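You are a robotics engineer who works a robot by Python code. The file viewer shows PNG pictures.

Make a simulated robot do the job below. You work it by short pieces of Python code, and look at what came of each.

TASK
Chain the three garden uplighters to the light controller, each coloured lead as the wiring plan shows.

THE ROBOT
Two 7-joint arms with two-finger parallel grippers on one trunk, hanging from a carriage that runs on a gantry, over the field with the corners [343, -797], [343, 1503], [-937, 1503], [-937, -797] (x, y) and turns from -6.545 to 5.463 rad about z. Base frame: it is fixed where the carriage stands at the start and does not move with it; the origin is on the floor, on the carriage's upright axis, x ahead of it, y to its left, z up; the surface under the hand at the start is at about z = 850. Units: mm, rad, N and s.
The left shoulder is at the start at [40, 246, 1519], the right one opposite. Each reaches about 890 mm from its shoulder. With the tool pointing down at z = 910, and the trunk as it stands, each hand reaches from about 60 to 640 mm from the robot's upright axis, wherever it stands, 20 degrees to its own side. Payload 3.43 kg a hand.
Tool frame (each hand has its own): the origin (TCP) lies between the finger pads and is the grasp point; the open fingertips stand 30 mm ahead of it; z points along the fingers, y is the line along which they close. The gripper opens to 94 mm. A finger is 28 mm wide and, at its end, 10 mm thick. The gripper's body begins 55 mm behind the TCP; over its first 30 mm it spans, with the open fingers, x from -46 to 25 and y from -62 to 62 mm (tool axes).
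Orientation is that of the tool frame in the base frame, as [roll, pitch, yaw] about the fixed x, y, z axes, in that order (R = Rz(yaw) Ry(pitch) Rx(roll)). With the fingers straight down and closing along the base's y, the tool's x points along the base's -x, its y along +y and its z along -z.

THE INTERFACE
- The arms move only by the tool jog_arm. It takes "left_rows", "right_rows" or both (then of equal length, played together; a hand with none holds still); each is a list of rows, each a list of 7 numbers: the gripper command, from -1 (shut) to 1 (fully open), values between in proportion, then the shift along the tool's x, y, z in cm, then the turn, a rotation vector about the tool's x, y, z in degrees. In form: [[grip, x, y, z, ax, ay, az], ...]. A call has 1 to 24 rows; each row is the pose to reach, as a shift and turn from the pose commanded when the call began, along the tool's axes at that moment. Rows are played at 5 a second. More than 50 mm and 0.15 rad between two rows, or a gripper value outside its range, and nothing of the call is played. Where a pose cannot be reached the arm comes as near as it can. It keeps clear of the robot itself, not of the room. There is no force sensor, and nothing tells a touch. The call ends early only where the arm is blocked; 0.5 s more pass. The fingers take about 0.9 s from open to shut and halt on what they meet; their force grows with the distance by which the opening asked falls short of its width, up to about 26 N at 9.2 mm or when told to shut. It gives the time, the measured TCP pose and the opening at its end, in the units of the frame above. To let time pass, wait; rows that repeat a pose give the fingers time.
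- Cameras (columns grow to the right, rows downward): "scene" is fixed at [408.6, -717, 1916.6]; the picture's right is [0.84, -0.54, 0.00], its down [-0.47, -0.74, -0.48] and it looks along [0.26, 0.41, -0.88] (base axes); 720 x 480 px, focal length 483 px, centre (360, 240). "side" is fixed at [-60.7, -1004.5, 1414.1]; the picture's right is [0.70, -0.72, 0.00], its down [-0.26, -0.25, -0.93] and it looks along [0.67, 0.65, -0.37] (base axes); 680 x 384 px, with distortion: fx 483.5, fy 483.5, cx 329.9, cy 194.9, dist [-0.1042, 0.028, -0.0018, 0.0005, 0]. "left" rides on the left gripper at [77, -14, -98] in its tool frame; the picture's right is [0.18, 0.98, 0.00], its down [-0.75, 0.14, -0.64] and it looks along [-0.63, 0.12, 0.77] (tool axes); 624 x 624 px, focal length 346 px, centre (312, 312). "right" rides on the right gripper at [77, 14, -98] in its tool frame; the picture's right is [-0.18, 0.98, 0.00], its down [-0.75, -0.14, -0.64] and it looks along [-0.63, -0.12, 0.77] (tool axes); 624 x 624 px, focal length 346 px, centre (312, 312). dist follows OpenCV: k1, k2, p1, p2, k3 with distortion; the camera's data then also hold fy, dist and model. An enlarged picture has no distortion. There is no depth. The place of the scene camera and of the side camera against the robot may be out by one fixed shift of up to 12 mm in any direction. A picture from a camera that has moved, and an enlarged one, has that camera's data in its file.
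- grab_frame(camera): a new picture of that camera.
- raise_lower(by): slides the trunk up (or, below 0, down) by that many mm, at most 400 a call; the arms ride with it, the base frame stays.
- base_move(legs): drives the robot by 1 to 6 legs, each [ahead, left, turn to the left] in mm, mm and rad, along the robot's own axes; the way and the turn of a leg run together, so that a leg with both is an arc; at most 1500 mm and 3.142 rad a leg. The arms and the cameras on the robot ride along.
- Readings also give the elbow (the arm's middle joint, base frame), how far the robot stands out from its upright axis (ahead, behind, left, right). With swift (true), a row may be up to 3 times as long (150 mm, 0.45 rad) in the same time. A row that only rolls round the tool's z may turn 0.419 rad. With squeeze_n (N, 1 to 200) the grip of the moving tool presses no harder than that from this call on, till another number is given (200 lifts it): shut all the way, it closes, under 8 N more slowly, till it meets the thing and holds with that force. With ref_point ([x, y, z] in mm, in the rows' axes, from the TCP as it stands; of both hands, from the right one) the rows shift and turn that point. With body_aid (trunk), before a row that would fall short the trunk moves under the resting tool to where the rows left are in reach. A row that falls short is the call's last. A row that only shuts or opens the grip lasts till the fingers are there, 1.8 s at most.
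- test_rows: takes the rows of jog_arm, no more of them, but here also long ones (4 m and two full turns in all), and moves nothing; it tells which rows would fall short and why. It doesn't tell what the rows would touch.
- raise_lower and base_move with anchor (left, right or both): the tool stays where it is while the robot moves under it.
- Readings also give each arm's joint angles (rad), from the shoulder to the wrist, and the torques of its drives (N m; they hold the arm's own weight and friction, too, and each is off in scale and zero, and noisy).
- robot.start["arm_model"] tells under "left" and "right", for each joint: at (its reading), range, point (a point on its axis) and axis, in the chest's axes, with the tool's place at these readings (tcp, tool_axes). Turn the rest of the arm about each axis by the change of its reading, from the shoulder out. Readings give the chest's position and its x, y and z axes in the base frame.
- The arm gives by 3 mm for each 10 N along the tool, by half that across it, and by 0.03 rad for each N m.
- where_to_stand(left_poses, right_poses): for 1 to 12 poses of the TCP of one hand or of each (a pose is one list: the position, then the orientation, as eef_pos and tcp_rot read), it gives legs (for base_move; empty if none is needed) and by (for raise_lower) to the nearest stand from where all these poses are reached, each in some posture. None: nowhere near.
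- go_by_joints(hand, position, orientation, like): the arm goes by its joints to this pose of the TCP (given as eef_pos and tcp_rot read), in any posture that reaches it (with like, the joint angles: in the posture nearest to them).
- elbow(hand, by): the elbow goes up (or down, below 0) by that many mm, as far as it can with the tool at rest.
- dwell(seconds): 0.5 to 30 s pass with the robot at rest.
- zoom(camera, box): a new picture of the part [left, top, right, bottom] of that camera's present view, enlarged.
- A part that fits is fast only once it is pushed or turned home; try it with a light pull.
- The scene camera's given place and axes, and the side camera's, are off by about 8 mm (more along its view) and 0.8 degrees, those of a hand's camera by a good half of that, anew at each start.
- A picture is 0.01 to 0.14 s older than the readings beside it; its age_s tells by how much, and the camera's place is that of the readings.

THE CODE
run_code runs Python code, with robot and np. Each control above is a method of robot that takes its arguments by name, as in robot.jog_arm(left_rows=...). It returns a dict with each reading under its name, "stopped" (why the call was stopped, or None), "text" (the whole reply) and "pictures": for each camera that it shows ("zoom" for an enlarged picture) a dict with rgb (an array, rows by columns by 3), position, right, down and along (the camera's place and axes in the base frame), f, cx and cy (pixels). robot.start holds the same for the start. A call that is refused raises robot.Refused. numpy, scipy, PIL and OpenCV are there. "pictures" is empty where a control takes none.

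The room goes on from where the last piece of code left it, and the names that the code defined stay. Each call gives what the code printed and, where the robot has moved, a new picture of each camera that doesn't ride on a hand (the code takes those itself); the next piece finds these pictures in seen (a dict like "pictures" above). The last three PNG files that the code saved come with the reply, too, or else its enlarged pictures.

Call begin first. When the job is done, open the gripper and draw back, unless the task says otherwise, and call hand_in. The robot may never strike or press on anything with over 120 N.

Request:
begin()

```text
The code runs in /workdir/runs/start0.
time: 0.0
left_eef_pos: [552.6, -1.8, 1146.0]
left_tcp_rot: [3.141, -0.001, 3.14]
left_grip_width: 94.0
left_joint angles: [0.579, -0.209, -0.511, 1.265, 0.379, -1.888, 0.176]
left_joint torques: [18.01, -11.08, -0.18, 10.96, 0.1, -0.02, -0.15]
left_elbow: [243.0, 162.0, 1257.5]
right_eef_pos: [391.6, -316.5, 1171.2]
right_tcp_rot: [3.141, 0.001, -3.141]
right_grip_width: 94.2
right_joint angles: [1.318, 1.105, -1.527, 2.047, -1.459, -0.183, 2.501]
right_joint torques: [14.38, 2.36, 8.21, 1.51, -0.01, 0.2, -0.08]
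right_elbow: [215.7, -536.8, 1476.1]
trunk travel left (down, up): [-672.0, 109.0]
robot x, y, heading: [-2.2, 0.3, -0.001]
stands out: [599.0, 94.0, 314.0, 606.0]
chest position: [0.3, -0.0, 1518.1]
chest axes: [[1.0, 0.0, 0.0], [0.0, 1.0, 0.0], [0.0, 0.0, 1.0]]
at 0 s; pictures: scene, side
```

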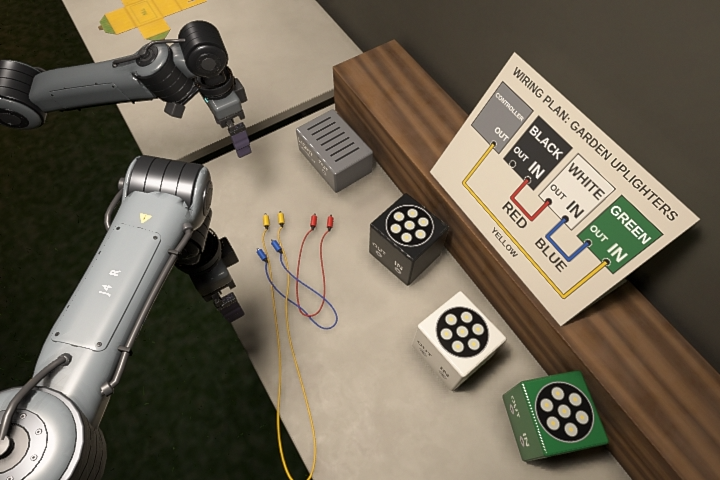

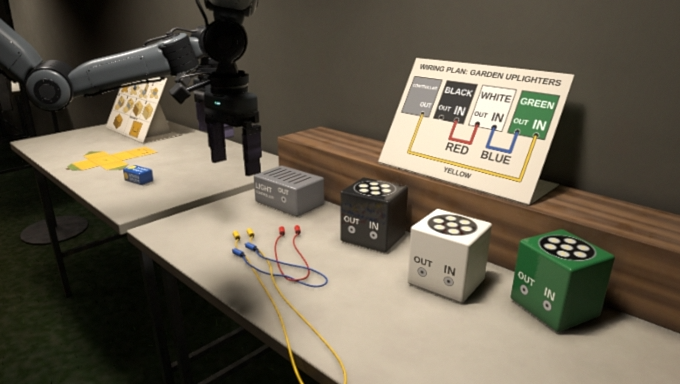

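```python
from PIL import Image
import json
print(robot.start.keys())
print(robot.start['arm_model'])
def save(p,name):
    Image.fromarray(p['rgb']).save(name)
r=robot.zoom(camera='scene',box=[420,40,710,330]); save(r['pictures']['zoom'],'z1.png')
print(r['text'])
r=robot.zoom(camera='scene',box=[230,190,370,340]); save(r['pictures']['zoom'],'z2.png')
r=robot.zoom(camera='side',box=[210,150,420,300]); save(r['pictures']['zoom'],'z3.png')
print({k:v for k,v in r['pictures']['zoom'].items() if k!='rgb'})
```

```text
dict_keys(['stopped', 'text', 'time', 'left_eef_pos', 'left_tcp_rot', 'left_grip_width', 'left_joint angles', 'left_joint torques', 'left_elbow', 'right_eef_pos', 'right_tcp_rot', 'right_grip_width', 'right_joint angles', 'right_joint torques', 'right_elbow', 'trunk travel left (down, up)', 'robot x, y, heading', 'stands out', 'chest position', 'chest axes', 'pictures', 'arm_model'])
{'left': {'at': [0.57927, -0.20979, -0.51138, 1.26554, 0.37926, -1.8888, 0.1761], 'range': [[-1.15192, 2.96706], [-0.40143, 2.56563], [-2.56563, 2.56563], [0.03491, 2.51327], [-1.46608, 1.46608], [-2.00713, 2.00713], [-3.00197, 3.00197]], 'point': [[40.0, 173.2, 0.0], [40.0, 246.2, 0.0], [94.4, 225.0, -83.2], [242.5, 160.6, -259.7], [479.6, 12.0, -207.1], [552.7, -1.0, -182.7], [552.7, -1.0, -237.7]], 'axis': [[0.0, -1.0, 0.0], [0.8368, 0.0, 0.5474], [-0.5354, 0.2083, 0.8185], [-0.509, -0.853, -0.1159], [-0.3081, 0.0548, 0.9498], [-0.1753, -0.9845, 0.0], [-0.0002, 0.0, 1.0]], 'slides': [False, False, False, False, False, False, False], 'tcp': [552.7, -1.0, -372.7], 'tool_axes': [[-1.0, 0.0, -0.0002], [0.0, 1.0, 0.0], [0.0002, 0.0, -1.0]]}, 'right': {'at': [1.31807, 1.10532, -1.52716, 2.04779, -1.45997, -0.18361, 2.50123], 'range': [[-1.15192, 2.96706], [-0.40143, 2.56563], [-2.56563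, 2.56563], [0.03491, 2.51327], [-1.46608, 1.46608], [-2.00713, 2.00713], [-3.00197, 3.00197]], 'point': [[40.0, -173.2, 0.0], [40.0, -246.2, 0.0], [84.2, -337.0, -11.4], [214.6, -534.9, -43.7], [402.9, -324.4, -80.3], [391.4, -315.9, -157.1], [391.4, -315.9, -212.1]], 'axis': [[0.0, -1.0, 0.0], [-0.25, 0.0, -0.9683], [0.4346, -0.8936, -0.1122], [0.2119, -0.0196, 0.9771], [0.788, -0.5879, -0.1827], [0.5979, 0.8016, -0.0004], [-0.0004, -0.0002, -1.0]], 'slides': [False, False, False, False, False, False, False], 'tcp': [391.3, -315.9, -347.1], 'tool_axes': [[-1.0, 0.0006, 0.0004], [0.0006, 1.0, -0.0002], [-0.0004, -0.0002, -1.0]]}}
1.66 times; it has an f, cx and cy of its own
{'position': array([  -60.7, -1004.5,  1414.1]), 'right': array([ 0.6954, -0.7187,  0.    ]), 'down': array([-0.2624, -0.2539, -0.931 ]), 'along': array([ 0.669 ,  0.6474, -0.3651]), 'f': 1226.6, 'cx': 378.6, 'cy': 114.5, 'age_s': 0.075}
at 0 s; pictures: z1.png, z2.png, z3.png
```

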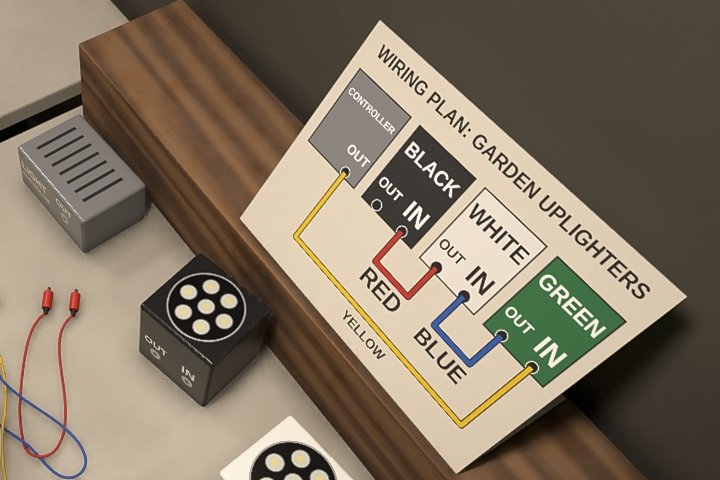

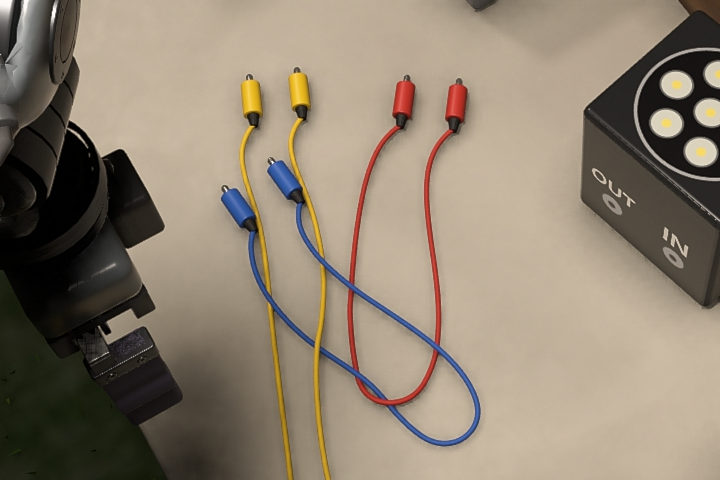

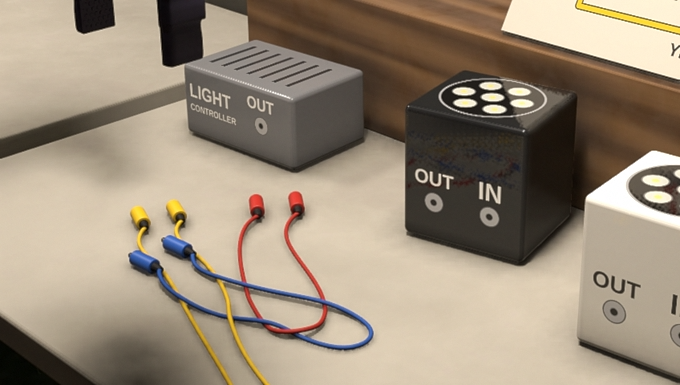

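```python
r=robot.zoom(camera='side',box=[370,50,590,200]); save(r['pictures']['zoom'],'z1.png')
r=robot.grab_frame(camera='left'); save(r['pictures']['left'],'z2.png'); print({k:v for k,v in r['pictures']['left'].items() if k!='rgb'})
r=robot.grab_frame(camera='right'); save(r['pictures']['right'],'z3.png'); print({k:v for k,v in r['pictures']['right'].items() if k!='rgb'})
for c in ['scene','side']:
    print({k:v for k,v in robot.start['pictures'][c].items() if k!='rgb'})
```

```text
{'position': array([ 475.3,  -13.6, 1244. ]), 'right': array([-1.825e-01,  9.832e-01, -3.000e-04]), 'down': array([0.7531, 0.1399, 0.6429]), 'along': array([ 0.6322,  0.117 , -0.766 ]), 'f': 345.6, 'cx': 312.0, 'cy': 312.0, 'age_s': 0.027}
{'position': array([ 314.7, -301.4, 1269.3]), 'right': array([0.1852, 0.9827, 0.0016]), 'down': array([ 0.7547, -0.1433,  0.6404]), 'along': array([ 0.6295, -0.1173, -0.7681]), 'f': 345.6, 'cx': 312.0, 'cy': 312.0, 'age_s': 0.039}
{'position': array([ 408.6, -717. , 1916.6]), 'right': array([ 0.8445, -0.5356,  0.    ]), 'down': array([-0.4698, -0.7406, -0.4804]), 'along': array([ 0.2573,  0.4057, -0.877 ]), 'f': 483.4, 'cx': 360.0, 'cy': 240.0, 'age_s': 0.074}
{'position': array([  -60.7, -1004.5,  1414.1]), 'right': array([ 0.6954, -0.7187,  0.    ]), 'down': array([-0.2624, -0.2539, -0.931 ]), 'along': array([ 0.669 ,  0.6474, -0.3651]), 'f': 483.5, 'cx': 329.9, 'cy': 194.9, 'fy': 483.5, 'dist': array([-0.1042,  0.028 , -0.0018,  0.0005,  0.    ]), 'model': 'radial', 'age_s': 0.075}
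at 0 s; pictures: z1.png, z2.png, z3.png
```

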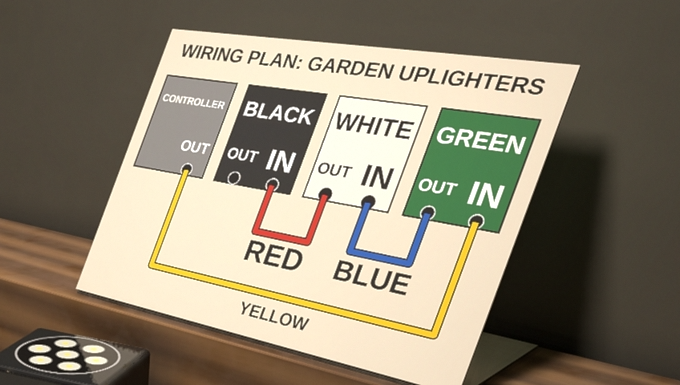

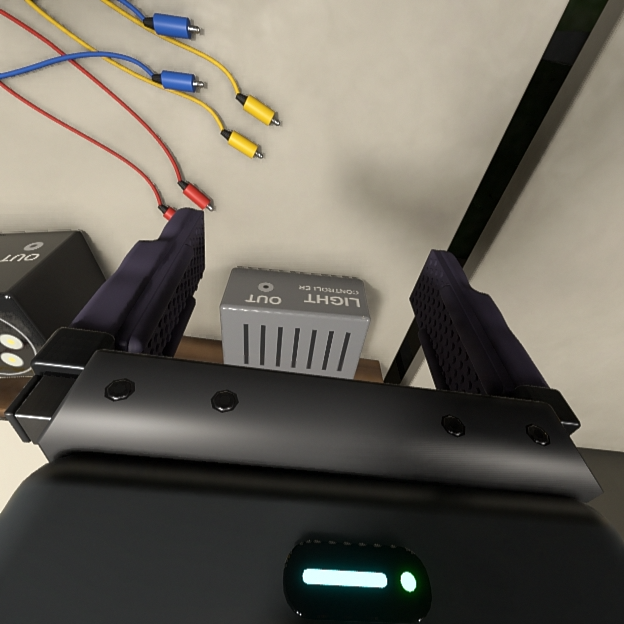

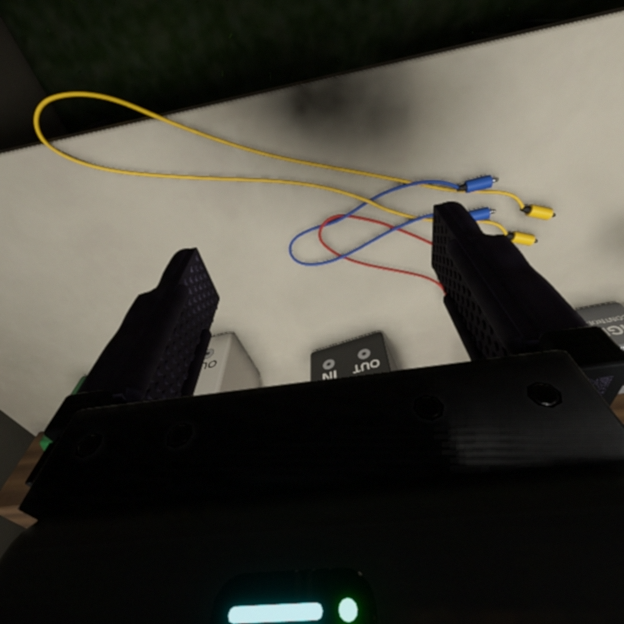

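```python
import cv2
from scipy.spatial.transform import Rotation as Rot
np.set_printoptions(precision=1,suppress=True,linewidth=160)
def ray(p,u,v):
    if 'dist' in p:
        K=np.array([[p['f'],0,p['cx']],[0,p['fy'],p['cy']],[0,0,1]])
        x,y=cv2.undistortPoints(np.array([[[u,v]]],float),K,np.array(p['dist']))[0,0]
    else:
        x=(u-p['cx'])/p['f']; y=(v-p['cy'])/p['f']
    d=np.array(p['along'])+x*np.array(p['right'])+y*np.array(p['down'])
    return np.array(p['position'],float),d/np.linalg.norm(d)
def onz(p,u,v,z):
    o,d=ray(p,u,v); return o+d*(z-o[2])/d[2]
def proj(p,X):
    d=np.array(X)-p['position']; z=d@p['along']
    x=d@p['right']/z; y=d@p['down']/z
    if 'dist' in p:
        k1,k2,p1,p2,k3=p['dist']; r2=x*x+y*y; s=1+k1*r2+k2*r2*r2
        x,y=x*s+2*p1*x*y+p2*(r2+2*x*x), y*s+p1*(r2+2*y*y)+2*p2*x*y
    return np.array([p['cx']+p['f']*x,p['cy']+p['f']*y])
def tri(obs):
    A=np.zeros((3,3));b=np.zeros(3);rs=[]
    for p,u,v in obs:
        o,d=ray(p,u,v); M=np.eye(3)-np.outer(d,d); A+=M;b+=M@o; rs.append((o,M))
    X=np.linalg.solve(A,b)
    return X,np.array([np.linalg.norm(M@(X-o)) for o,M in rs])
S0=robot.start['pictures']['scene']; D0=robot.start['pictures']['side']
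L0=robot.grab_frame(camera='left')['pictures']['left']; R0=robot.grab_frame(camera='right')['pictures']['right']
pl={'y1':((266,219),(237,235),(260,110),(541,212)),'y2':((281,218),(250,232),(243,145),(524,238)),'r1':((314,220),(282,230),(197,196),None),'r2':((330,221),(297,229),None,None),'b1':((262,255),(238,253),(171,26),(479,184)),'b2':((276,246),(251,247),(178,81),(480,214))}
for k,v in pl.items():
    obs=[(p,*uv) for p,uv in zip([S0,D0,L0,R0],v) if uv]
    print(k,*tri(obs),[onz(*o,858) for o in obs])
sk={'cOUT':((323,167),(283,199),(265,287),None),'kOUT':((379,253),(351,229),(33,246),(364,354)),'kIN':((397,270),(373,235),None,(328,364)),'wOUT':((423,355),(422,272),None,None),'wIN':((441,375),(449,281),None,None),'gOUT':((514,412),(523,289),None,None),'gIN':((525,445),(547,305),None,None)}
for k,v in sk.items():
    obs=[(p,*uv) for p,uv in zip([S0,D0,L0,R0],v) if uv]
    print(k,*tri(obs))
r=robot.zoom(camera='side',box=[400,190,630,340]); save(r['pictures']['zoom'],'z1.png')
r=robot.zoom(camera='scene',box=[390,280,630,470]); save(r['pictures']['zoom'],'z2.png')
r=robot.zoom(camera='left',box=[130,0,310,220]); save(r['pictures']['zoom'],'z3.png'); ZL=r['pictures']['zoom']
```

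```text
y1 [552.  -56.  866.1] [ 5.6 19.7  6.4  9.9] [array([548.9, -46.8, 858. ]), array([583.3, -43.7, 858. ]), array([549.5, -51.7, 858. ]), array([545.3, -52.9, 858. ])]
y2 [585.5 -70.3 866. ] [ 4.2 18.2  5.9  9.8] [array([582.7, -64.7, 858. ]), array([618.3, -53.5, 858. ]), array([584.6, -66.3, 858. ]), array([579.2, -66.6, 858. ])]
r1 [ 654.6 -120.1  866. ] [ 5.2 15.5 10.9] [array([ 651.1, -115.1,  858. ]), array([ 685.6, -104.8,  858. ]), array([ 648.4, -114.7,  858. ])]
r2 [ 682.2 -158.5  881.6] [7.1 7.1] [array([ 684.1, -139.6,  858. ]), array([ 717.7, -128.9,  858. ])]
b1 [ 500.3 -136.5  863.9] [ 7.3 17.   5.6  7.8] [array([ 493.5, -133.9,  858. ]), array([ 526.3, -126.7,  858. ]), array([ 500.1, -132.5,  858. ]), array([ 494.6, -133.3,  858. ])]
b2 [ 540.3 -132.4  863.4] [ 6.7 18.4  4.9  9.1] [array([ 534.2, -130. ,  858. ]), array([ 567.8, -124. ,  858. ]), array([ 539.7, -129.1,  858. ]), array([ 533.8, -127.6,  858. ])]
cOUT [740.7 -25.9 905.6] [ 9.2 14.6 11.6]
kOUT [ 730.7 -296.3  895.5] [ 3.6 15.7  6.3  7.3]
kIN [ 740.  -358.8  901.1] [ 3.4 12.6 10.3]
wOUT [ 664.9 -557.   922.8] [0.1 0.1]
wIN [ 673.1 -611.5  921.4] [2.2 2.2]
gOUT [ 746.3 -738.4  923.2] [6.1 6.1]
gIN [ 723.7 -794.5  924. ] [6.8 6.8]
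at 0 s; pictures: z1.png, z2.png, z3.png
```

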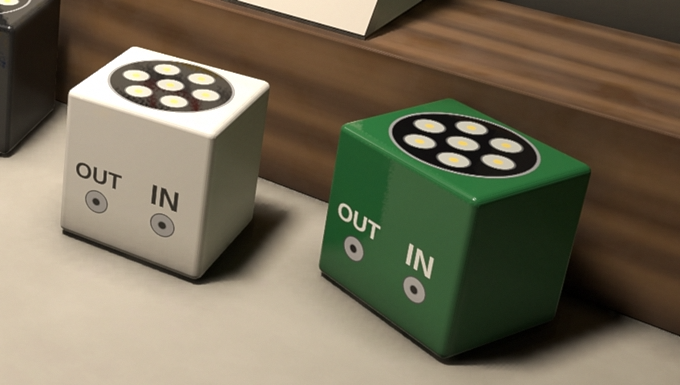

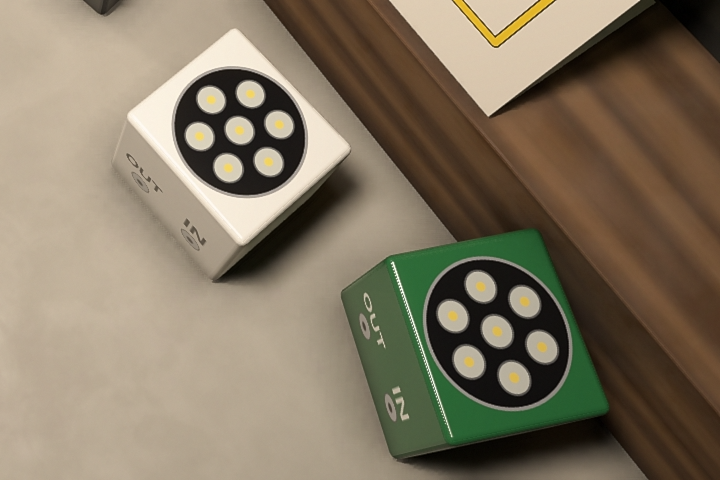

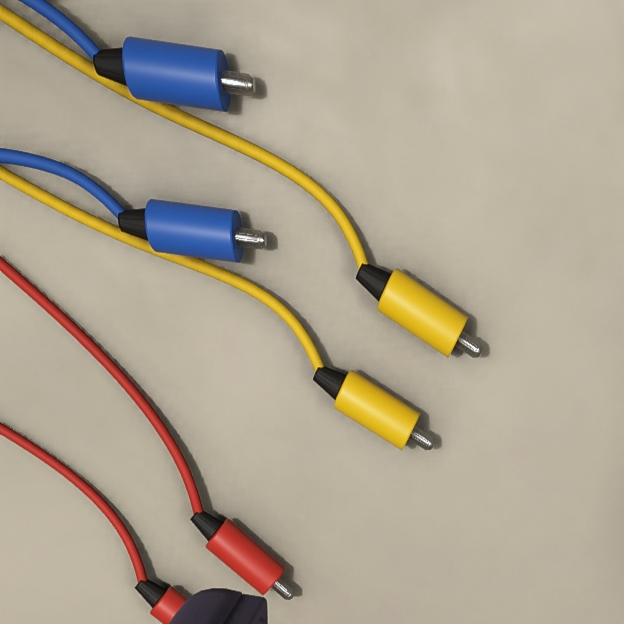

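```python
r=robot.zoom(camera='scene',box=[245,240,350,335]); save(r['pictures']['zoom'],'z1.png')
r=robot.zoom(camera='right',box=[280,130,460,310]); save(r['pictures']['zoom'],'z2.png')
r=robot.zoom(camera='side',box=[225,235,345,305]); save(r['pictures']['zoom'],'z3.png')
for uv in [(0,152),(300,82),(623,12)]: print(onz(R0,*uv,850))
for uv in [(35,120),(80,93),(180,177),(300,183),(290,250),(320,232)]: print(onz(R0,*uv,852))
for uv in [(200,165),(260,385),(300,478),(335,105),(435,185),(630,478)]: print(onz(S0,*uv,850))
```

```text
[ 359.1 -670.4  850. ]
[ 357.1 -321.1  850. ]
[359.4 -18.8 850. ]
[ 337.6 -607.5  852. ]
[ 324.3 -545.1  852. ]
[ 422.8 -480.2  852. ]
[ 456.1 -342.   852. ]
[ 542.6 -374.2  852. ]
[ 523.8 -329.4  852. ]
[475.9 210.6 850. ]
[ 347.7 -409.5  850. ]
[ 333.1 -614.   850. ]
[903.7 202.3 850. ]
[ 981.6 -189.3  850. ]
[ 885.3 -964.2  850. ]
at 0 s; pictures: z1.png, z2.png, z3.png
```

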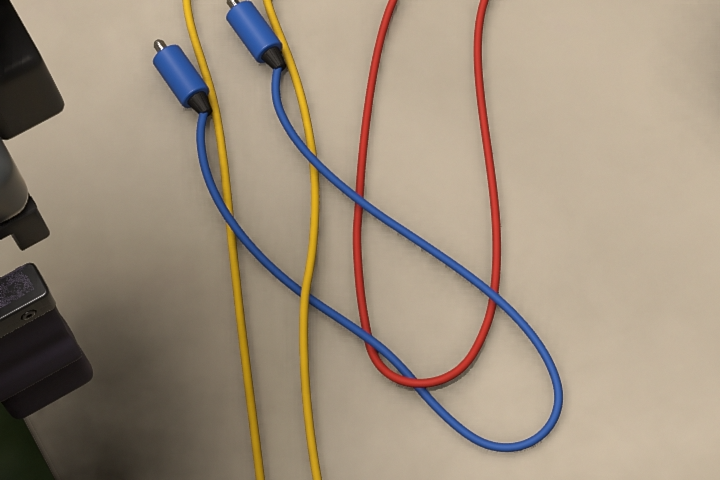

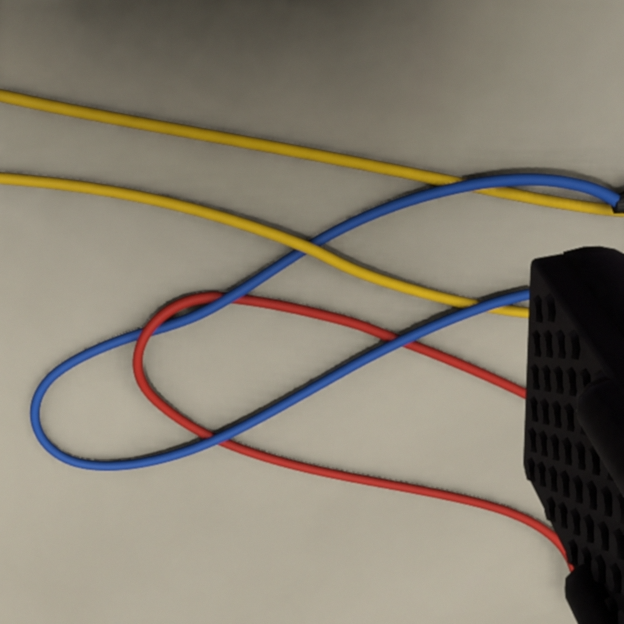

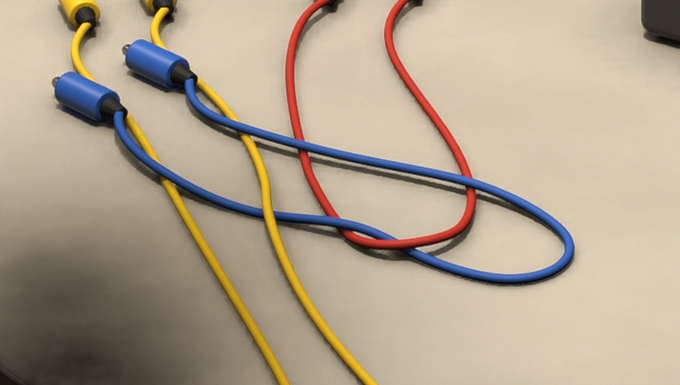

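```python
ST=dict(robot.start)
def upd(r):
    for k,v in r.items():
        if k not in('pictures','text'): ST[k]=v
    return r
def pose(h): return np.array(ST[h+'_eef_pos'],float),Rot.from_euler('xyz',ST[h+'_tcp_rot']).as_matrix()
RD=np.diag([-1.,1,-1])
def ori(yaw,tilt,roll=0):
    # tool -x points along heading yaw (deg); fingers lean forward by tilt; roll about heading
    return Rot.from_euler('z',yaw,degrees=True).as_matrix()@Rot.from_euler('x',roll,degrees=True).as_matrix()@Rot.from_euler('y',-tilt,degrees=True).as_matrix()@RD
def eul(R): return Rot.from_matrix(R).as_euler('xyz').tolist()
G={'left':1.0,'right':1.0}
def gcmd(w): return float(np.clip(w/47-1,-1,1))
def mkrows(h,wps,step=30,astep=6,g=None):
    p0,R0_=pose(h); rows=[]; pa,Ra=p0,R0_
    g=G[h] if g is None else g
    for pb,Rb in wps:
        pb=np.array(pb,float); Rb=Ra if Rb is None else Rb
        rv=Rot.from_matrix(Ra.T@Rb).as_rotvec()
        n=int(max(1,np.ceil(np.linalg.norm(pb-pa)/step),np.ceil(np.degrees(np.linalg.norm(rv))/astep)))
        for i in range(1,n+1):
            p=pa+(pb-pa)*i/n; R=Ra@Rot.from_rotvec(rv*i/n).as_matrix()
            rows.append((p,R))
        pa,Ra=pb,Rb
    return rows
def rel(p0,R0_,p,R,g): return [float(g)]+(R0_.T@(p-p0)/10).tolist()+np.degrees(Rot.from_matrix(R0_.T@R).as_rotvec()).tolist()
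def test(h,wps):
    p0,R0_=pose(h); Ra=R0_; rows=[]
    for p,R in wps:
        Ra=Ra if R is None else R; rows.append(rel(p0,R0_,np.array(p,float),Ra,G[h]))
    return robot.test_rows(**{h+'_rows':rows})['text']
def move(h,wps,step=30,astep=6,quiet=False,**kw):
    rows=mkrows(h,wps,step,astep); tgt=rows[-1]
    while rows:
        ch,rows=rows[:24],rows[24:]
        p0,R0_=pose(h)
        r=upd(robot.jog_arm(**{h+'_rows':[rel(p0,R0_,p,R,G[h]) for p,R in ch]},**kw))
        if r['stopped']:
            print('STOPPED',r['stopped'],r['text']); return r
    p,R=pose(h)
    if not quiet: print(h,'at',p,'err',p-tgt[0],'rot err',np.degrees(Rot.from_matrix(R@tgt[1].T).as_rotvec()),'grip',ST[h+'_grip_width'],'t',ST['time'])
    return r
def grip(h,w,n=1,**kw):
    G[h]=gcmd(w); r=upd(robot.jog_arm(**{h+'_rows':[[G[h],0,0,0,0,0,0]]*n},**kw)); print('grip',ST[h+'_grip_width'],r['stopped']); return r
def shot(h,name=None,box=None):
    r=robot.grab_frame(camera=h) if box is None else robot.zoom(camera=h,box=[int(round(b)) for b in box])
    p=dict(r['pictures'][h if box is None else 'zoom'])
    if h in('left','right'): p['hand']=h; p['T']=pose(h)
    if name: save(p,name)
    return p
def P(p,R): return list(map(float,p))+eul(R)
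print(ori(0,20))
print(robot.where_to_stand(left_poses=[P([535,-135,880],ori(90,20)),P([580,-70,880],ori(55,20)),P([700,-26,915],ori(0,20)),P([700,-360,915],ori(10,20))])['text'])
print(robot.where_to_stand(left_poses=[P([535,-135,880],ori(90,20)),P([640,-610,915],ori(10,20))])['text'])
print(robot.where_to_stand(right_poses=[P([535,-135,880],ori(90,20)),P([640,-610,915],ori(10,20))])['text'])
print(test('left',[([535,-135,1000],ori(90,20)),([535,-135,880],ori(90,20))]))
print(test('right',[([535,-135,1000],ori(90,20)),([535,-135,880],ori(90,20))]))
r=robot.grab_frame(camera='left'); print(r.keys(), r['text'])
```

```text
[[-0.9  0.   0.3]
 [ 0.   1.   0. ]
 [-0.3  0.  -0.9]]
legs: [[300.0, -150.0, 0.0], [0.0, 0.0, -0.524]]
by: -100.0
legs: [[300.0, -675.0, 0.0]]
by: 0.0
legs: [[300.0, -150.0, 0.0]]
by: 0.0
left hand would fall short: row 1, 2 (row 1: the arm would meet the robot's body; short by 106.0 mm and 0.855 rad; no clear posture reaches the last pose from here; with body_aid the robot looks for a place from which the rows are in reach)
every row is in reach
dict_keys(['stopped', 'text', 'taken', 'pictures']) taken
at 0 s; pictures: scene, side
```

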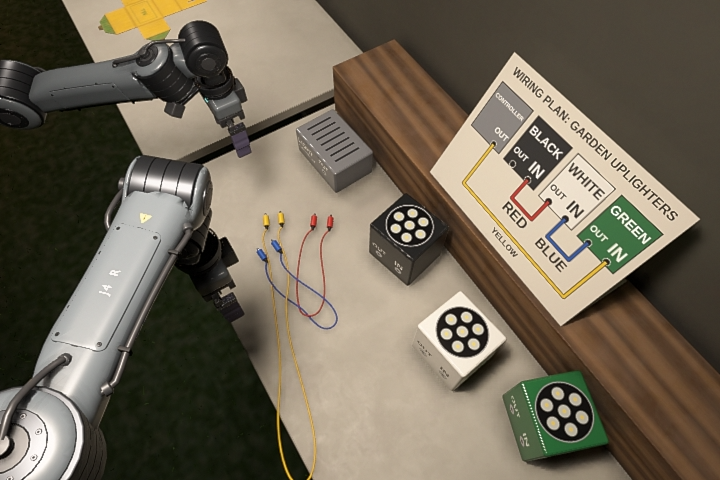

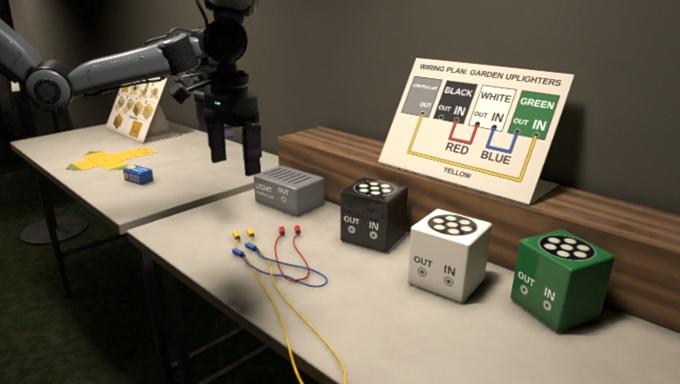

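```python
for a,b in zip([(515,52),(699,219),(562,324),(431,172),(333,67),(395,40)],[(416,58),(574,74),(527,202),(378,163),(278,138),(322,127)]):
    print(*tri([(S0,*a),(D0,*b)]))
AM=robot.start['arm_model']
def fk(h,q,full=False):
    m=AM[h]; R=np.eye(3); t=np.zeros(3); pts=[];axs=[]
    for i in range(7):
        a=np.array(m['axis'][i]); a=a/np.linalg.norm(a); p=np.array(m['point'][i])
        pts.append(R@p+t); axs.append(R@a)
        Ri=Rot.from_rotvec(a*(q[i]-m['at'][i])).as_matrix()
        t=t+R@(p-Ri@p); R=R@Ri
    X=R@np.array(m['tcp'])+t; Rt=R@np.array(m['tool_axes']).T
    return (X,Rt,np.array(pts),np.array(axs)) if full else (X,Rt)
def chest(): return np.array(ST['chest position'],float),np.array(ST['chest axes']).T
for h in ('left','right'):
    X,Rt=fk(h,ST[h+'_joint angles']); c,Rc=chest(); print(Rc@X+c,pose(h)[0])
from scipy.optimize import least_squares
def ik(h,p,R,q0,c=None,Rc=None,w=2.0):
    if c is None: c,Rc=chest()
    pl=Rc.T@(np.array(p)-c); Rl=Rc.T@R; rg=np.array(AM[h]['range']); q0=np.clip(q0,rg[:,0]+.01,rg[:,1]-.01)
    def f(q):
        X,Rt=fk(h,q); return np.r_[X-pl,300*Rot.from_matrix(Rt@Rl.T).as_rotvec(),w*(q-q0)]
    s=least_squares(f,q0,bounds=(rg[:,0],rg[:,1]))
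    return s.x,np.linalg.norm(s.fun[:6])
np.set_printoptions(precision=2)
q=np.array(ST['right_joint angles'])
for cc in ([0,0,1518],[150,-150,1518],[200,-150,1450],[250,-300,1450]):
  print(cc)
  for p,R in [([535,-135,880],ori(90,20)),([580,-70,880],ori(55,20)),([700,-26,915],ori(0,20)),([700,-360,915],ori(10,20)),([650,-610,915],ori(10,20)),([700,-790,915],ori(-20,20))]:
    qq,e=ik('right',p,R,q,np.array(cc,float),np.eye(3)); print('  ',p,qq,round(e,1),fk('right',qq,True)[2][3]+cc)
```

```text
[1058.1 -242.  1286.7] [1.7 1.7]
[1044.2 -667.9 1288.9] [3.9 3.9]
[ 890.4 -664.3 1037.1] [4.5 4.5]
[ 902.1 -245.6 1026.8] [3. 3.]
[ 891.8  159.7 1025.2] [9.5 9.5]
[1085.4  155.9 1027.8] [10. 10.]
[ 553.2   -0.4 1144.9] [ 552.6   -1.8 1146. ]
[ 391.9 -315.7 1171. ] [ 391.6 -316.5 1171.2]
[0, 0, 1518]
   [535, -135, 880] [ 1.09  0.16 -2.33  0.67 -0.37  0.46  0.93] 0.1 [ 329.9  -276.29 1342.52]
   [580, -70, 880] [ 1.02 -0.04 -2.31  0.45 -0.37  0.31  1.55] 0.2 [ 316.22 -210.19 1322.69]
   [700, -26, 915] [ 0.85 -0.25 -0.43  0.18 -0.01 -0.67  0.5 ] 56.9 [ 303.27 -149.9  1325.25]
   [700, -360, 915] [ 1.03  0.2  -2.57  0.18 -0.17  0.49  2.32] 38.2 [ 314.08 -298.05 1323.24]
   [650, -610, 915] [ 0.98  0.54 -2.47  0.18 -0.    0.58  2.14] 77.5 [ 274.83 -405.09 1329.98]
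   [700, -790, 915] [ 1.01  0.65 -2.57  0.18 -0.02  0.45  2.62] 185.0 [ 263.81 -437.91 1348.02]
[150, -150, 1518]
   [535, -135, 880] [ 1.02  0.16 -2.12  1.2  -0.49 -0.12  1.01] 0.0 [ 470.6  -422.92 1327.5 ]
   [580, -70, 880] [ 0.97 -0.04 -2.07  0.98 -0.5  -0.28  1.59] 0.1 [ 459.74 -354.21 1314.98]
   [700, -26, 915] [ 0.71 -0.4  -0.96  0.31 -0.12 -0.81  1.11] 15.8 [ 401.09 -240.14 1301.59]
   [700, -360, 915] [ 1.03  0.5  -1.86  1.13 -0.54 -0.35  1.93] 0.0 [ 452.29 -532.19 1349.32]
   [650, -610, 915] [ 0.94  0.92 -1.82  1.12 -0.39 -0.05  1.61] 0.0 [ 370.25 -648.49 1377.98]
   [700, -790, 915] [ 0.9   0.59 -2.52  0.18 -0.01  0.51  2.64] 17.1 [ 401.85 -570.85 1317.11]
[200, -150, 1450]
   [535, -135, 880] [ 1.06  0.31 -2.    1.58 -0.63 -0.34  1.09] 0.0 [ 523.24 -473.24 1278.01]
   [580, -70, 880] [ 1.05  0.1  -1.98  1.4  -0.65 -0.52  1.72] 0.0 [ 528.25 -402.22 1269.39]
   [700, -26, 915] [ 1.03 -0.27 -1.74  0.75 -0.93 -0.62  2.45] 0.1 [ 509.95 -276.7  1280.92]
   [700, -360, 915] [ 1.08  0.71 -1.78  1.55 -0.69 -0.54  2.03] 0.0 [ 480.86 -593.4  1312.74]
   [650, -610, 915] [ 1.    1.19 -1.77  1.52 -0.47 -0.2   1.62] 0.0 [ 365.13 -699.89 1361.37]
   [700, -790, 915] [ 1.    1.05 -1.74  0.88 -0.54  0.07  1.88] 0.1 [ 402.92 -673.87 1339.99]
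[250, -300, 1450]
   [535, -135, 880] [ 1.04 -0.12 -2.06  1.34 -0.67 -0.36  1.33] 0.0 [ 569.08 -477.14 1268.1 ]
   [580, -70, 880] [ 0.97 -0.35 -2.03  1.   -0.72 -0.48  1.87] 0.1 [ 536.51 -402.41 1264.8 ]
   [700, -26, 915] [ 0.61 -0.4  -1.23  0.77 -0.26 -1.14  1.5 ] 45.9 [ 470.54 -386.68 1209.79]
   [700, -360, 915] [ 1.05  0.39 -1.79  1.56 -0.85 -0.74  2.35] 0.0 [ 568.56 -646.98 1282.7 ]
   [650, -610, 915] [ 0.97  1.09 -1.82  1.84 -0.48 -0.58  1.83] 0.0 [ 438.33 -831.63 1339.22]
   [700, -790, 915] [ 0.98  1.18 -1.74  1.51 -0.54 -0.37  2.12] 0.0 [ 418.23 -847.63 1358.13]
at 0 s; pictures: none, as the robot has not moved
```

```python
print(test('left',[([400,150,1170],ori(-30,0))]))
move('left',[([400,150,1170],ori(-30,0))])
r=upd(robot.base_move(legs=[[200,-100,0]])); print(r['text'])
r=upd(robot.raise_lower(by=-60)); print(r['text'])
shot('left','z1.png'); shot('right','z2.png')
```

```text
left hand would fall short: row 1 (row 1: the arm would meet the robot's body; short by 173.0 mm and 0.419 rad; another posture of the arm reaches the last pose; with body_aid the robot looks for a place from which the rows are in reach)
STOPPED stopped in row 3 (left hand): the arm was blocked (arm near the robot's body); the commanded pose is now the measured one time: 1.5
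left_eef_pos: [537.3, 13.7, 1148.2]
left_tcp_rot: [3.14, 0.001, 3.097]
left_grip_width: 94.0
left_joint angles: [0.494, -0.215, -0.389, 1.388, 0.012, -1.922, 0.386]
left_joint torques: [17.74, -10.79, -1.5, 11.4, 0.26, 0.15, -0.15]
left_elbow: [225.5, 160.2, 1242.3]
left hand out of reach, approached as far as the arm can: row 2 (row 2: the arm would meet the robot's body; short by 9.0 mm and 0.017 rad)
right_eef_pos: [391.1, -316.1, 1170.9]
right_tcp_rot: [3.141, -0.001, -3.141]
right_grip_width: 94.2
right_joint angles: [1.318, 1.105, -1.527, 2.047, -1.459, -0.183, 2.501]
right_joint torques: [14.69, 2.1, 7.95, 1.53, -0.03, 0.07, -0.07]
right_elbow: [215.7, -536.8, 1476.1]
left joints allow a turn about the tool's z of: [0.0, -3.316]
trunk travel left (down, up): [-672.0, 109.0]
robot x, y, heading: [-2.2, 0.3, -0.001]
stands out: [588.0, 94.0, 315.0, 605.0]
chest position: [-0.1, 0.3, 1518.1]
chest axes: [[1.0, 0.0, -0.0005], [0.0, 1.0, 0.0004], [0.0005, -0.0004, 1.0]]
stopped in row 3 (left hand): the arm was blocked (arm near the robot's body); the commanded pose is now the measured one
time: 5.3
left_eef_pos: [583.9, -8.6, 1147.3]
left_tcp_rot: [3.14, 0.001, 3.097]
left_grip_width: 94.0
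left_joint angles: [0.494, -0.215, -0.389, 1.388, 0.014, -1.92, 0.386]
left_joint torques: [17.14, -10.75, -1.2, 10.52, 0.12, 0.03, -0.15]
left_elbow: [266.6, 139.5, 1242.0]
right_eef_pos: [437.4, -339.7, 1171.4]
right_tcp_rot: [3.141, 0.001, -3.141]
right_grip_width: 94.2
right_joint angles: [1.318, 1.105, -1.527, 2.047, -1.459, -0.183, 2.501]
right_joint torques: [14.34, 2.33, 8.03, 1.37, -0.03, 0.17, -0.08]
right_elbow: [260.5, -559.3, 1477.0]
trunk travel left (down, up): [-672.0, 109.0]
robot x, y, heading: [48.4, -24.0, -0.0]
stands out: [589.0, 94.0, 314.0, 606.0]
chest position: [45.8, -25.0, 1517.6]
chest axes: [[1.0, 0.0, 0.0], [0.0, 1.0, 0.0], [0.0, 0.0, 1.0]]
stopped in leg 1: the robot was blocked (the scanner: something stands in the base's way); the commanded pose is now the measured one
time: 6.6
left_eef_pos: [585.1, -9.7, 1089.2]
left_tcp_rot: [3.142, 0.003, 3.097]
left_grip_width: 94.0
left_joint angles: [0.494, -0.216, -0.389, 1.388, 0.012, -1.92, 0.386]
left_joint torques: [16.72, -10.33, -0.97, 10.48, 0.24, 0.22, -0.04]
left_elbow: [266.9, 139.9, 1185.7]
right_eef_pos: [438.1, -339.1, 1112.2]
right_tcp_rot: [3.141, 0.001, -3.141]
right_grip_width: 94.2
right_joint angles: [1.314, 1.105, -1.522, 2.047, -1.463, -0.185, 2.501]
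right_joint torques: [14.3, 1.81, 7.52, 0.99, 0.03, 0.12, -0.12]
right_elbow: [260.4, -557.1, 1417.4]
trunk travel left (down, up): [-612.0, 169.0]
robot x, y, heading: [48.4, -24.0, -0.0]
stands out: [589.0, 94.0, 314.0, 606.0]
chest position: [46.4, -23.2, 1458.8]
chest axes: [[1.0, 0.0, 0.0001], [0.0, 1.0, 0.0], [-0.0001, 0.0, 1.0]]
at 7 s; pictures: scene, side, z1.png, z2.png
```

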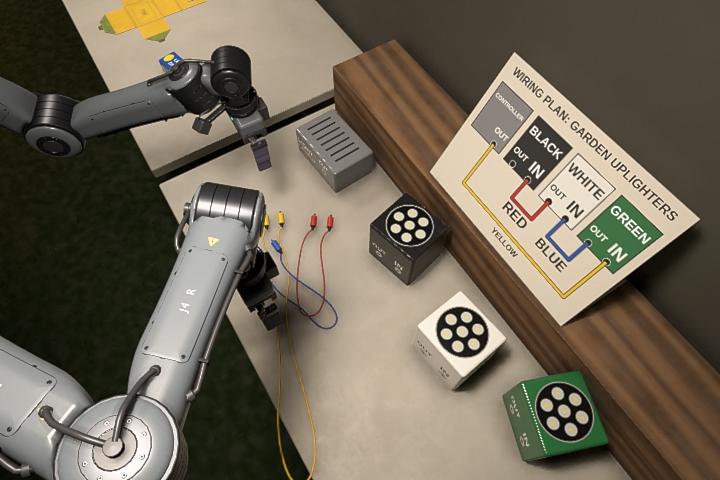

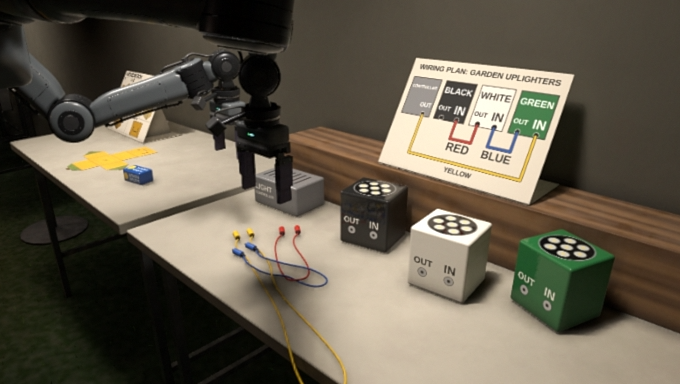

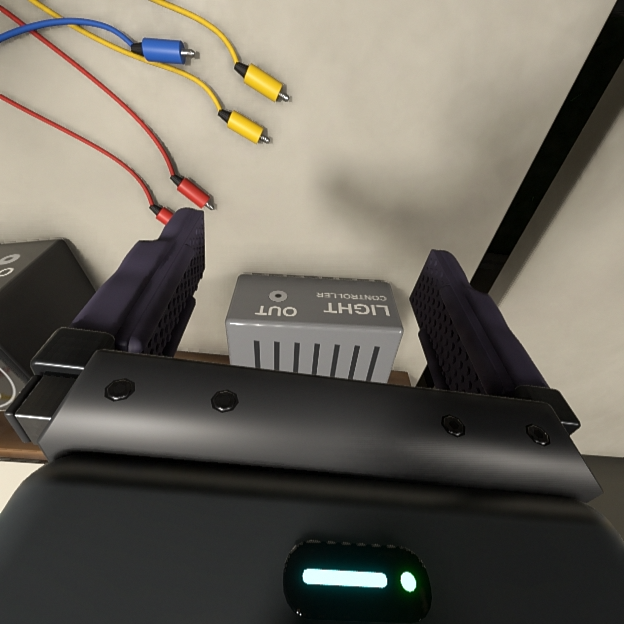

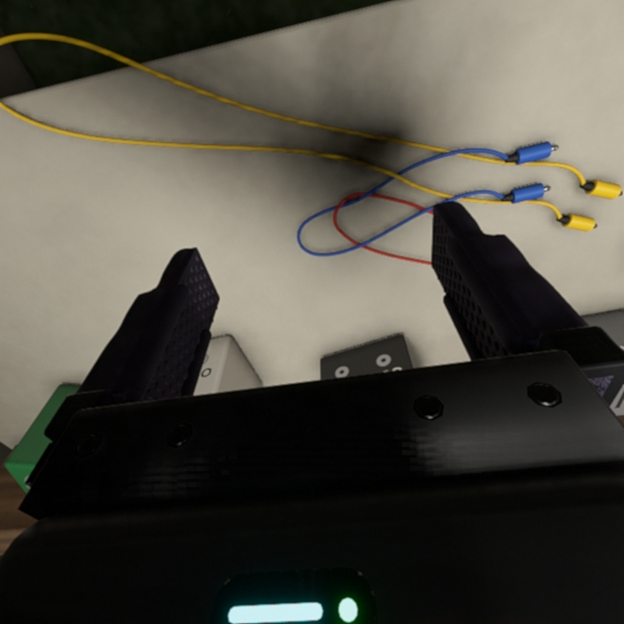

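```python
c,Rc=chest()
for q0 in ([1.318,1.105,1.527,2.047,1.459,0.183,-2.5],[1.318,1.105,1.527,2.047,1.459,-0.183,-2.5]):
    X,Rt,pts,_=fk('left',np.array(q0),True); print(X+c,Rt,pts[3]+c)
for p,R in [([450,250,1150],ori(-40,0)),([500,200,1100],ori(-60,10))]:
    print(ik('left',p,R,np.array([1.1,0.8,1.7,1.8,0.8,0.3,-1.8])))
print(robot.where_to_stand(right_poses=[P([535,-135,880],ori(90,20)),P([700,-26,915],ori(0,20))])['text'])
print(robot.where_to_stand(right_poses=[P([700,-790,915],ori(-20,20))])['text'])
```

```text
[-168.04  538.29 1266.67] [[ 0.61 -0.69 -0.39]
 [-0.78 -0.6  -0.16]
 [-0.12  0.4  -0.91]] [ 207.04  539.76 1429.03]
[-168.37  607.43 1268.19] [[ 0.5  -0.78 -0.39]
 [-0.78 -0.6   0.2 ]
 [-0.39  0.2  -0.9 ]] [ 207.04  539.76 1429.03]
(array([ 2.2 , -0.4 ,  2.57,  2.12,  0.75,  0.18,  2.53]), np.float64(23.868312230888858))
(array([ 2.01, -0.4 ,  2.57,  1.92,  0.88,  0.03,  2.31]), np.float64(23.557025087332033))
legs: [[225.0, 0.0, 0.0]]
by: 0.0
legs: [[225.0, -150.0, 0.0]]
by: -100.0
at 7 s; pictures: scene, side
```

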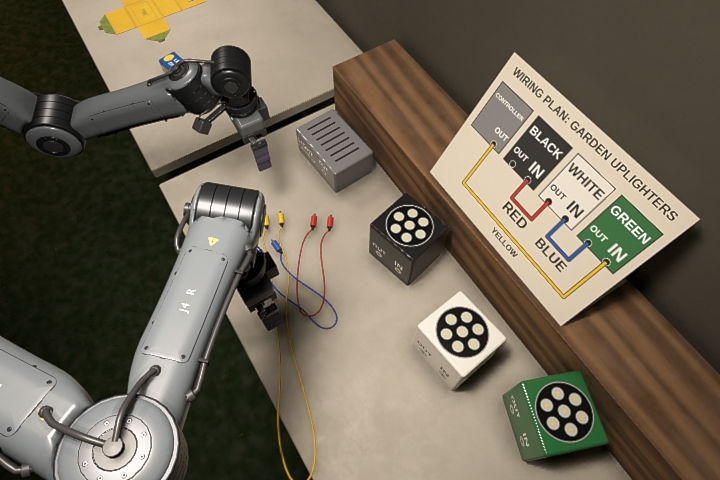

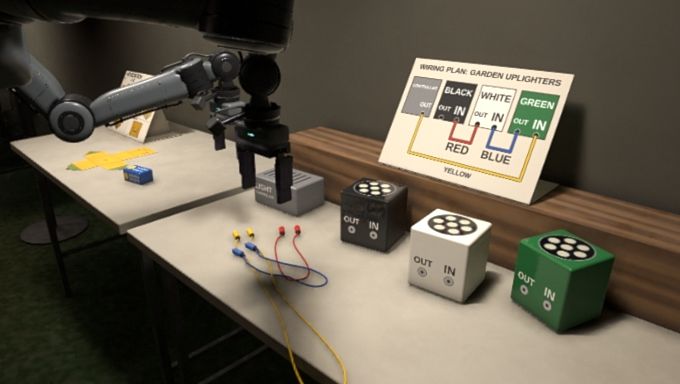

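```python
rng=np.random.default_rng(0)
def iks(h,p,R,n=25,c=None,Rc=None):
    if c is None: c,Rc=chest()
    rg=np.array(AM[h]['range']); out=[]
    for i in range(n):
        q,e=ik(h,p,R,rng.uniform(rg[:,0],rg[:,1]),c,Rc,w=0.3)
        if e<1:
            out.append((np.min(np.minimum(q-rg[:,0],rg[:,1]-q)),q,Rc@fk(h,q,True)[2][3]+c))
    out.sort(key=lambda a:-a[0]); return out
for p,R in [([450,250,1120],ori(-40,0)),([500,100,1050],ori(-70,10))]:
    for m,q,e in iks('left',p,R)[:8]: print(round(m,2),q,e)
    print()
```

```text
0.12 [-1.02  2.44  0.56  2.1  -0.83  0.07  2.09] [ 330.95  427.99 1576.92]
0.09 [ 1.53  0.97 -1.76  2.05 -1.38 -0.12  1.94] [ 302.13  485.75 1444.53]
0.01 [ 1.42  0.98 -1.62  2.04 -1.45 -0.15  1.92] [ 298.31  487.02 1424.62]
0.0 [-0.94  2.56  0.4   2.11 -0.67  0.1   2.14] [ 338.37  397.99 1606.  ]
0.0 [ 1.4   0.98 -1.59  2.04 -1.47 -0.16  1.92] [ 297.69  487.07 1421.3 ]
0.0 [ 2.11  0.71 -2.57  2.1  -0.85  0.06  2.08] [ 330.02  431.26 1573.07]

0.51 [ 1.57  0.55 -2.05  1.8  -0.93 -0.1   1.55] [ 389.03  377.85 1444.19]
0.4 [ 1.42  0.6  -1.84  1.78 -1.07 -0.18  1.48] [ 378.17  390.35 1407.36]
0.35 [ 1.37  0.61 -1.77  1.77 -1.12 -0.21  1.46] [ 373.88  393.13 1394.06]
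0.15 [ 1.14  0.62 -1.45  1.74 -1.31 -0.33  1.37] [ 354.7   395.42 1340.21]
0.14 [ 1.12  0.62 -1.42  1.74 -1.33 -0.34  1.36] [ 353.07  394.98 1335.96]
0.11 [ 1.83  0.37 -2.45  1.84 -0.58  0.02  1.73] [ 405.16  326.16 1518.22]
0.07 [ 1.86  0.34 -2.5   1.84 -0.54  0.03  1.76] [ 406.28  317.19 1526.49]
0.0 [ 0.96  0.59 -1.19  1.71 -1.47 -0.45  1.31] [ 337.72  386.52 1297.94]
at 7 s; pictures: none, as the robot has not moved
```

```python
def gbj(h,p,R,like):
    r=upd(robot.go_by_joints(hand=h,position=list(map(float,p)),orientation=eul(R),like=list(map(float,like))))
    print(r['stopped'],pose(h)[0],ST[h+'_joint angles'],ST[h+'_elbow']); return r
r=gbj('left',[500,150,1100],ori(-60,5),[1.57,0.55,-2.05,1.8,-0.93,-0.1,1.55])
shot('left','z1.png')
```

```text
None [ 499.7  150.  1099.4] [1.623, 0.67, -1.957, 1.876, -1.131, -0.077, 1.705] [369.7, 411.8, 1467.2]
at 10 s; pictures: scene, side, z1.png
```

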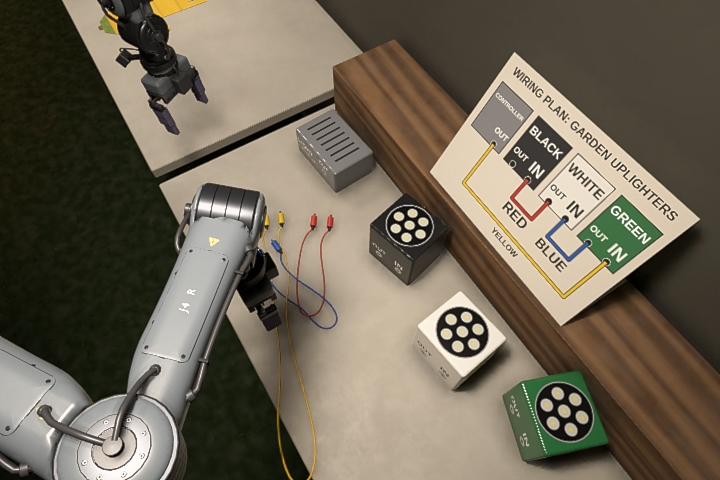

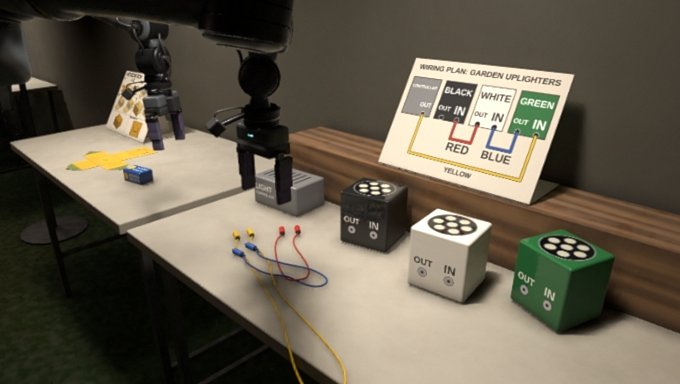

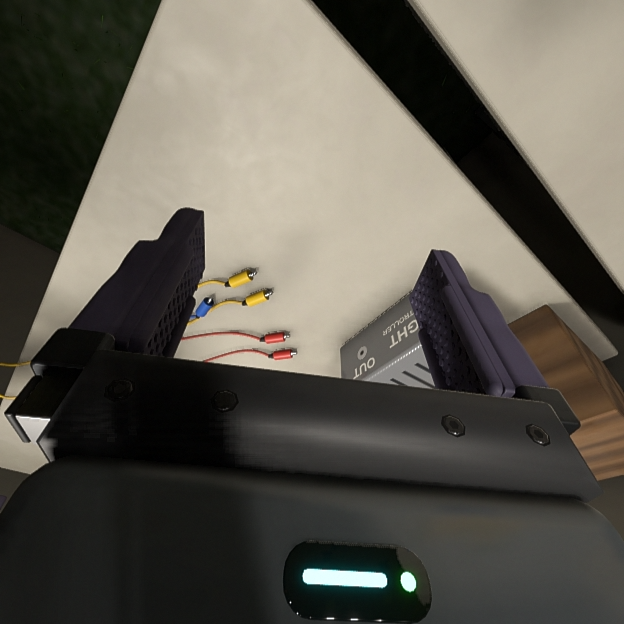

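```python
def safe(h,wps,**kw):
    t=test(h,wps)
    if 'every row is in reach' not in t: print('NOT MOVED:',t); return None
    return move(h,wps,**kw)
r=safe('left',[([450,180,1120],ori(-140,30))])
shot('left','z1.png'); print(ST['left_joint angles'])
```

```text
left at [ 450.7  178.5 1120.9] err [ 0.7 -1.5  0.9] rot err [-0.11 -0.06 -0.28] grip 94.0 t 13.7
[1.747, 0.759, -2.129, 1.782, -1.047, 0.555, 0.138]
at 14 s; pictures: scene, side, z1.png
```

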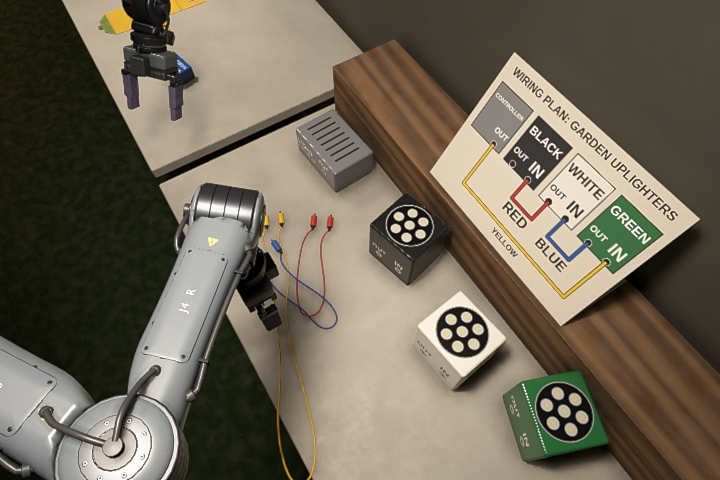

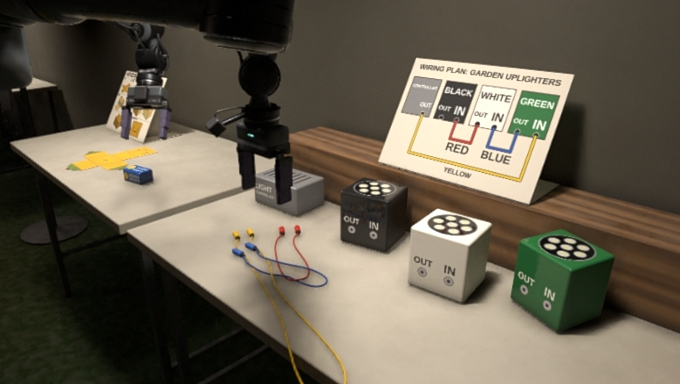

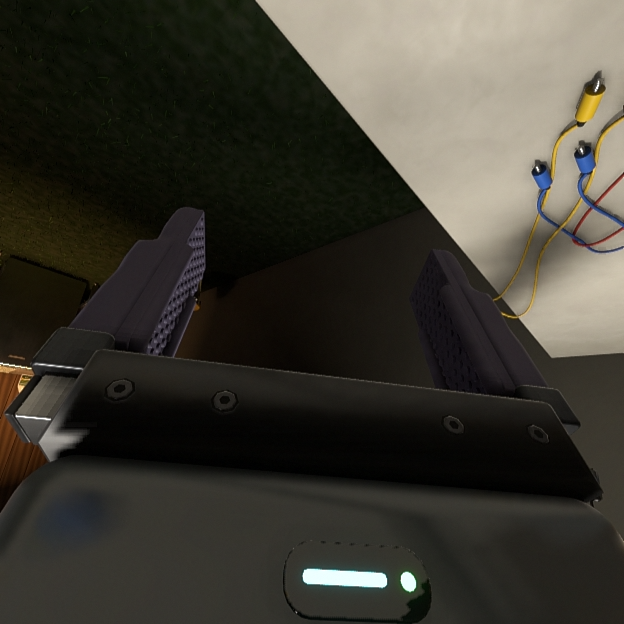

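```python
r=safe('left',[([480,150,1120],ori(-80,10))])
r=upd(robot.base_move(legs=[[0,-60,0]])); print(r['stopped'],ST['robot x, y, heading'],ST['time'])
if not r['stopped']:
    r=upd(robot.base_move(legs=[[50,0,0]])); print(r['stopped'],ST['robot x, y, heading'],ST['time'])
```

```text
left at [ 479.3  150.9 1119.6] err [-0.7  0.9 -0.4] rot err [-0.01 -0.09  0.34] grip 94.0 t 16.2
None [48.8, -84.0, -0.003] 17.4
stopped in leg 1: the robot was blocked (the scanner: something stands in the base's way); the commanded pose is now the measured one [48.8, -84.3, -0.003] 19.0
at 19 s; pictures: scene, side
```

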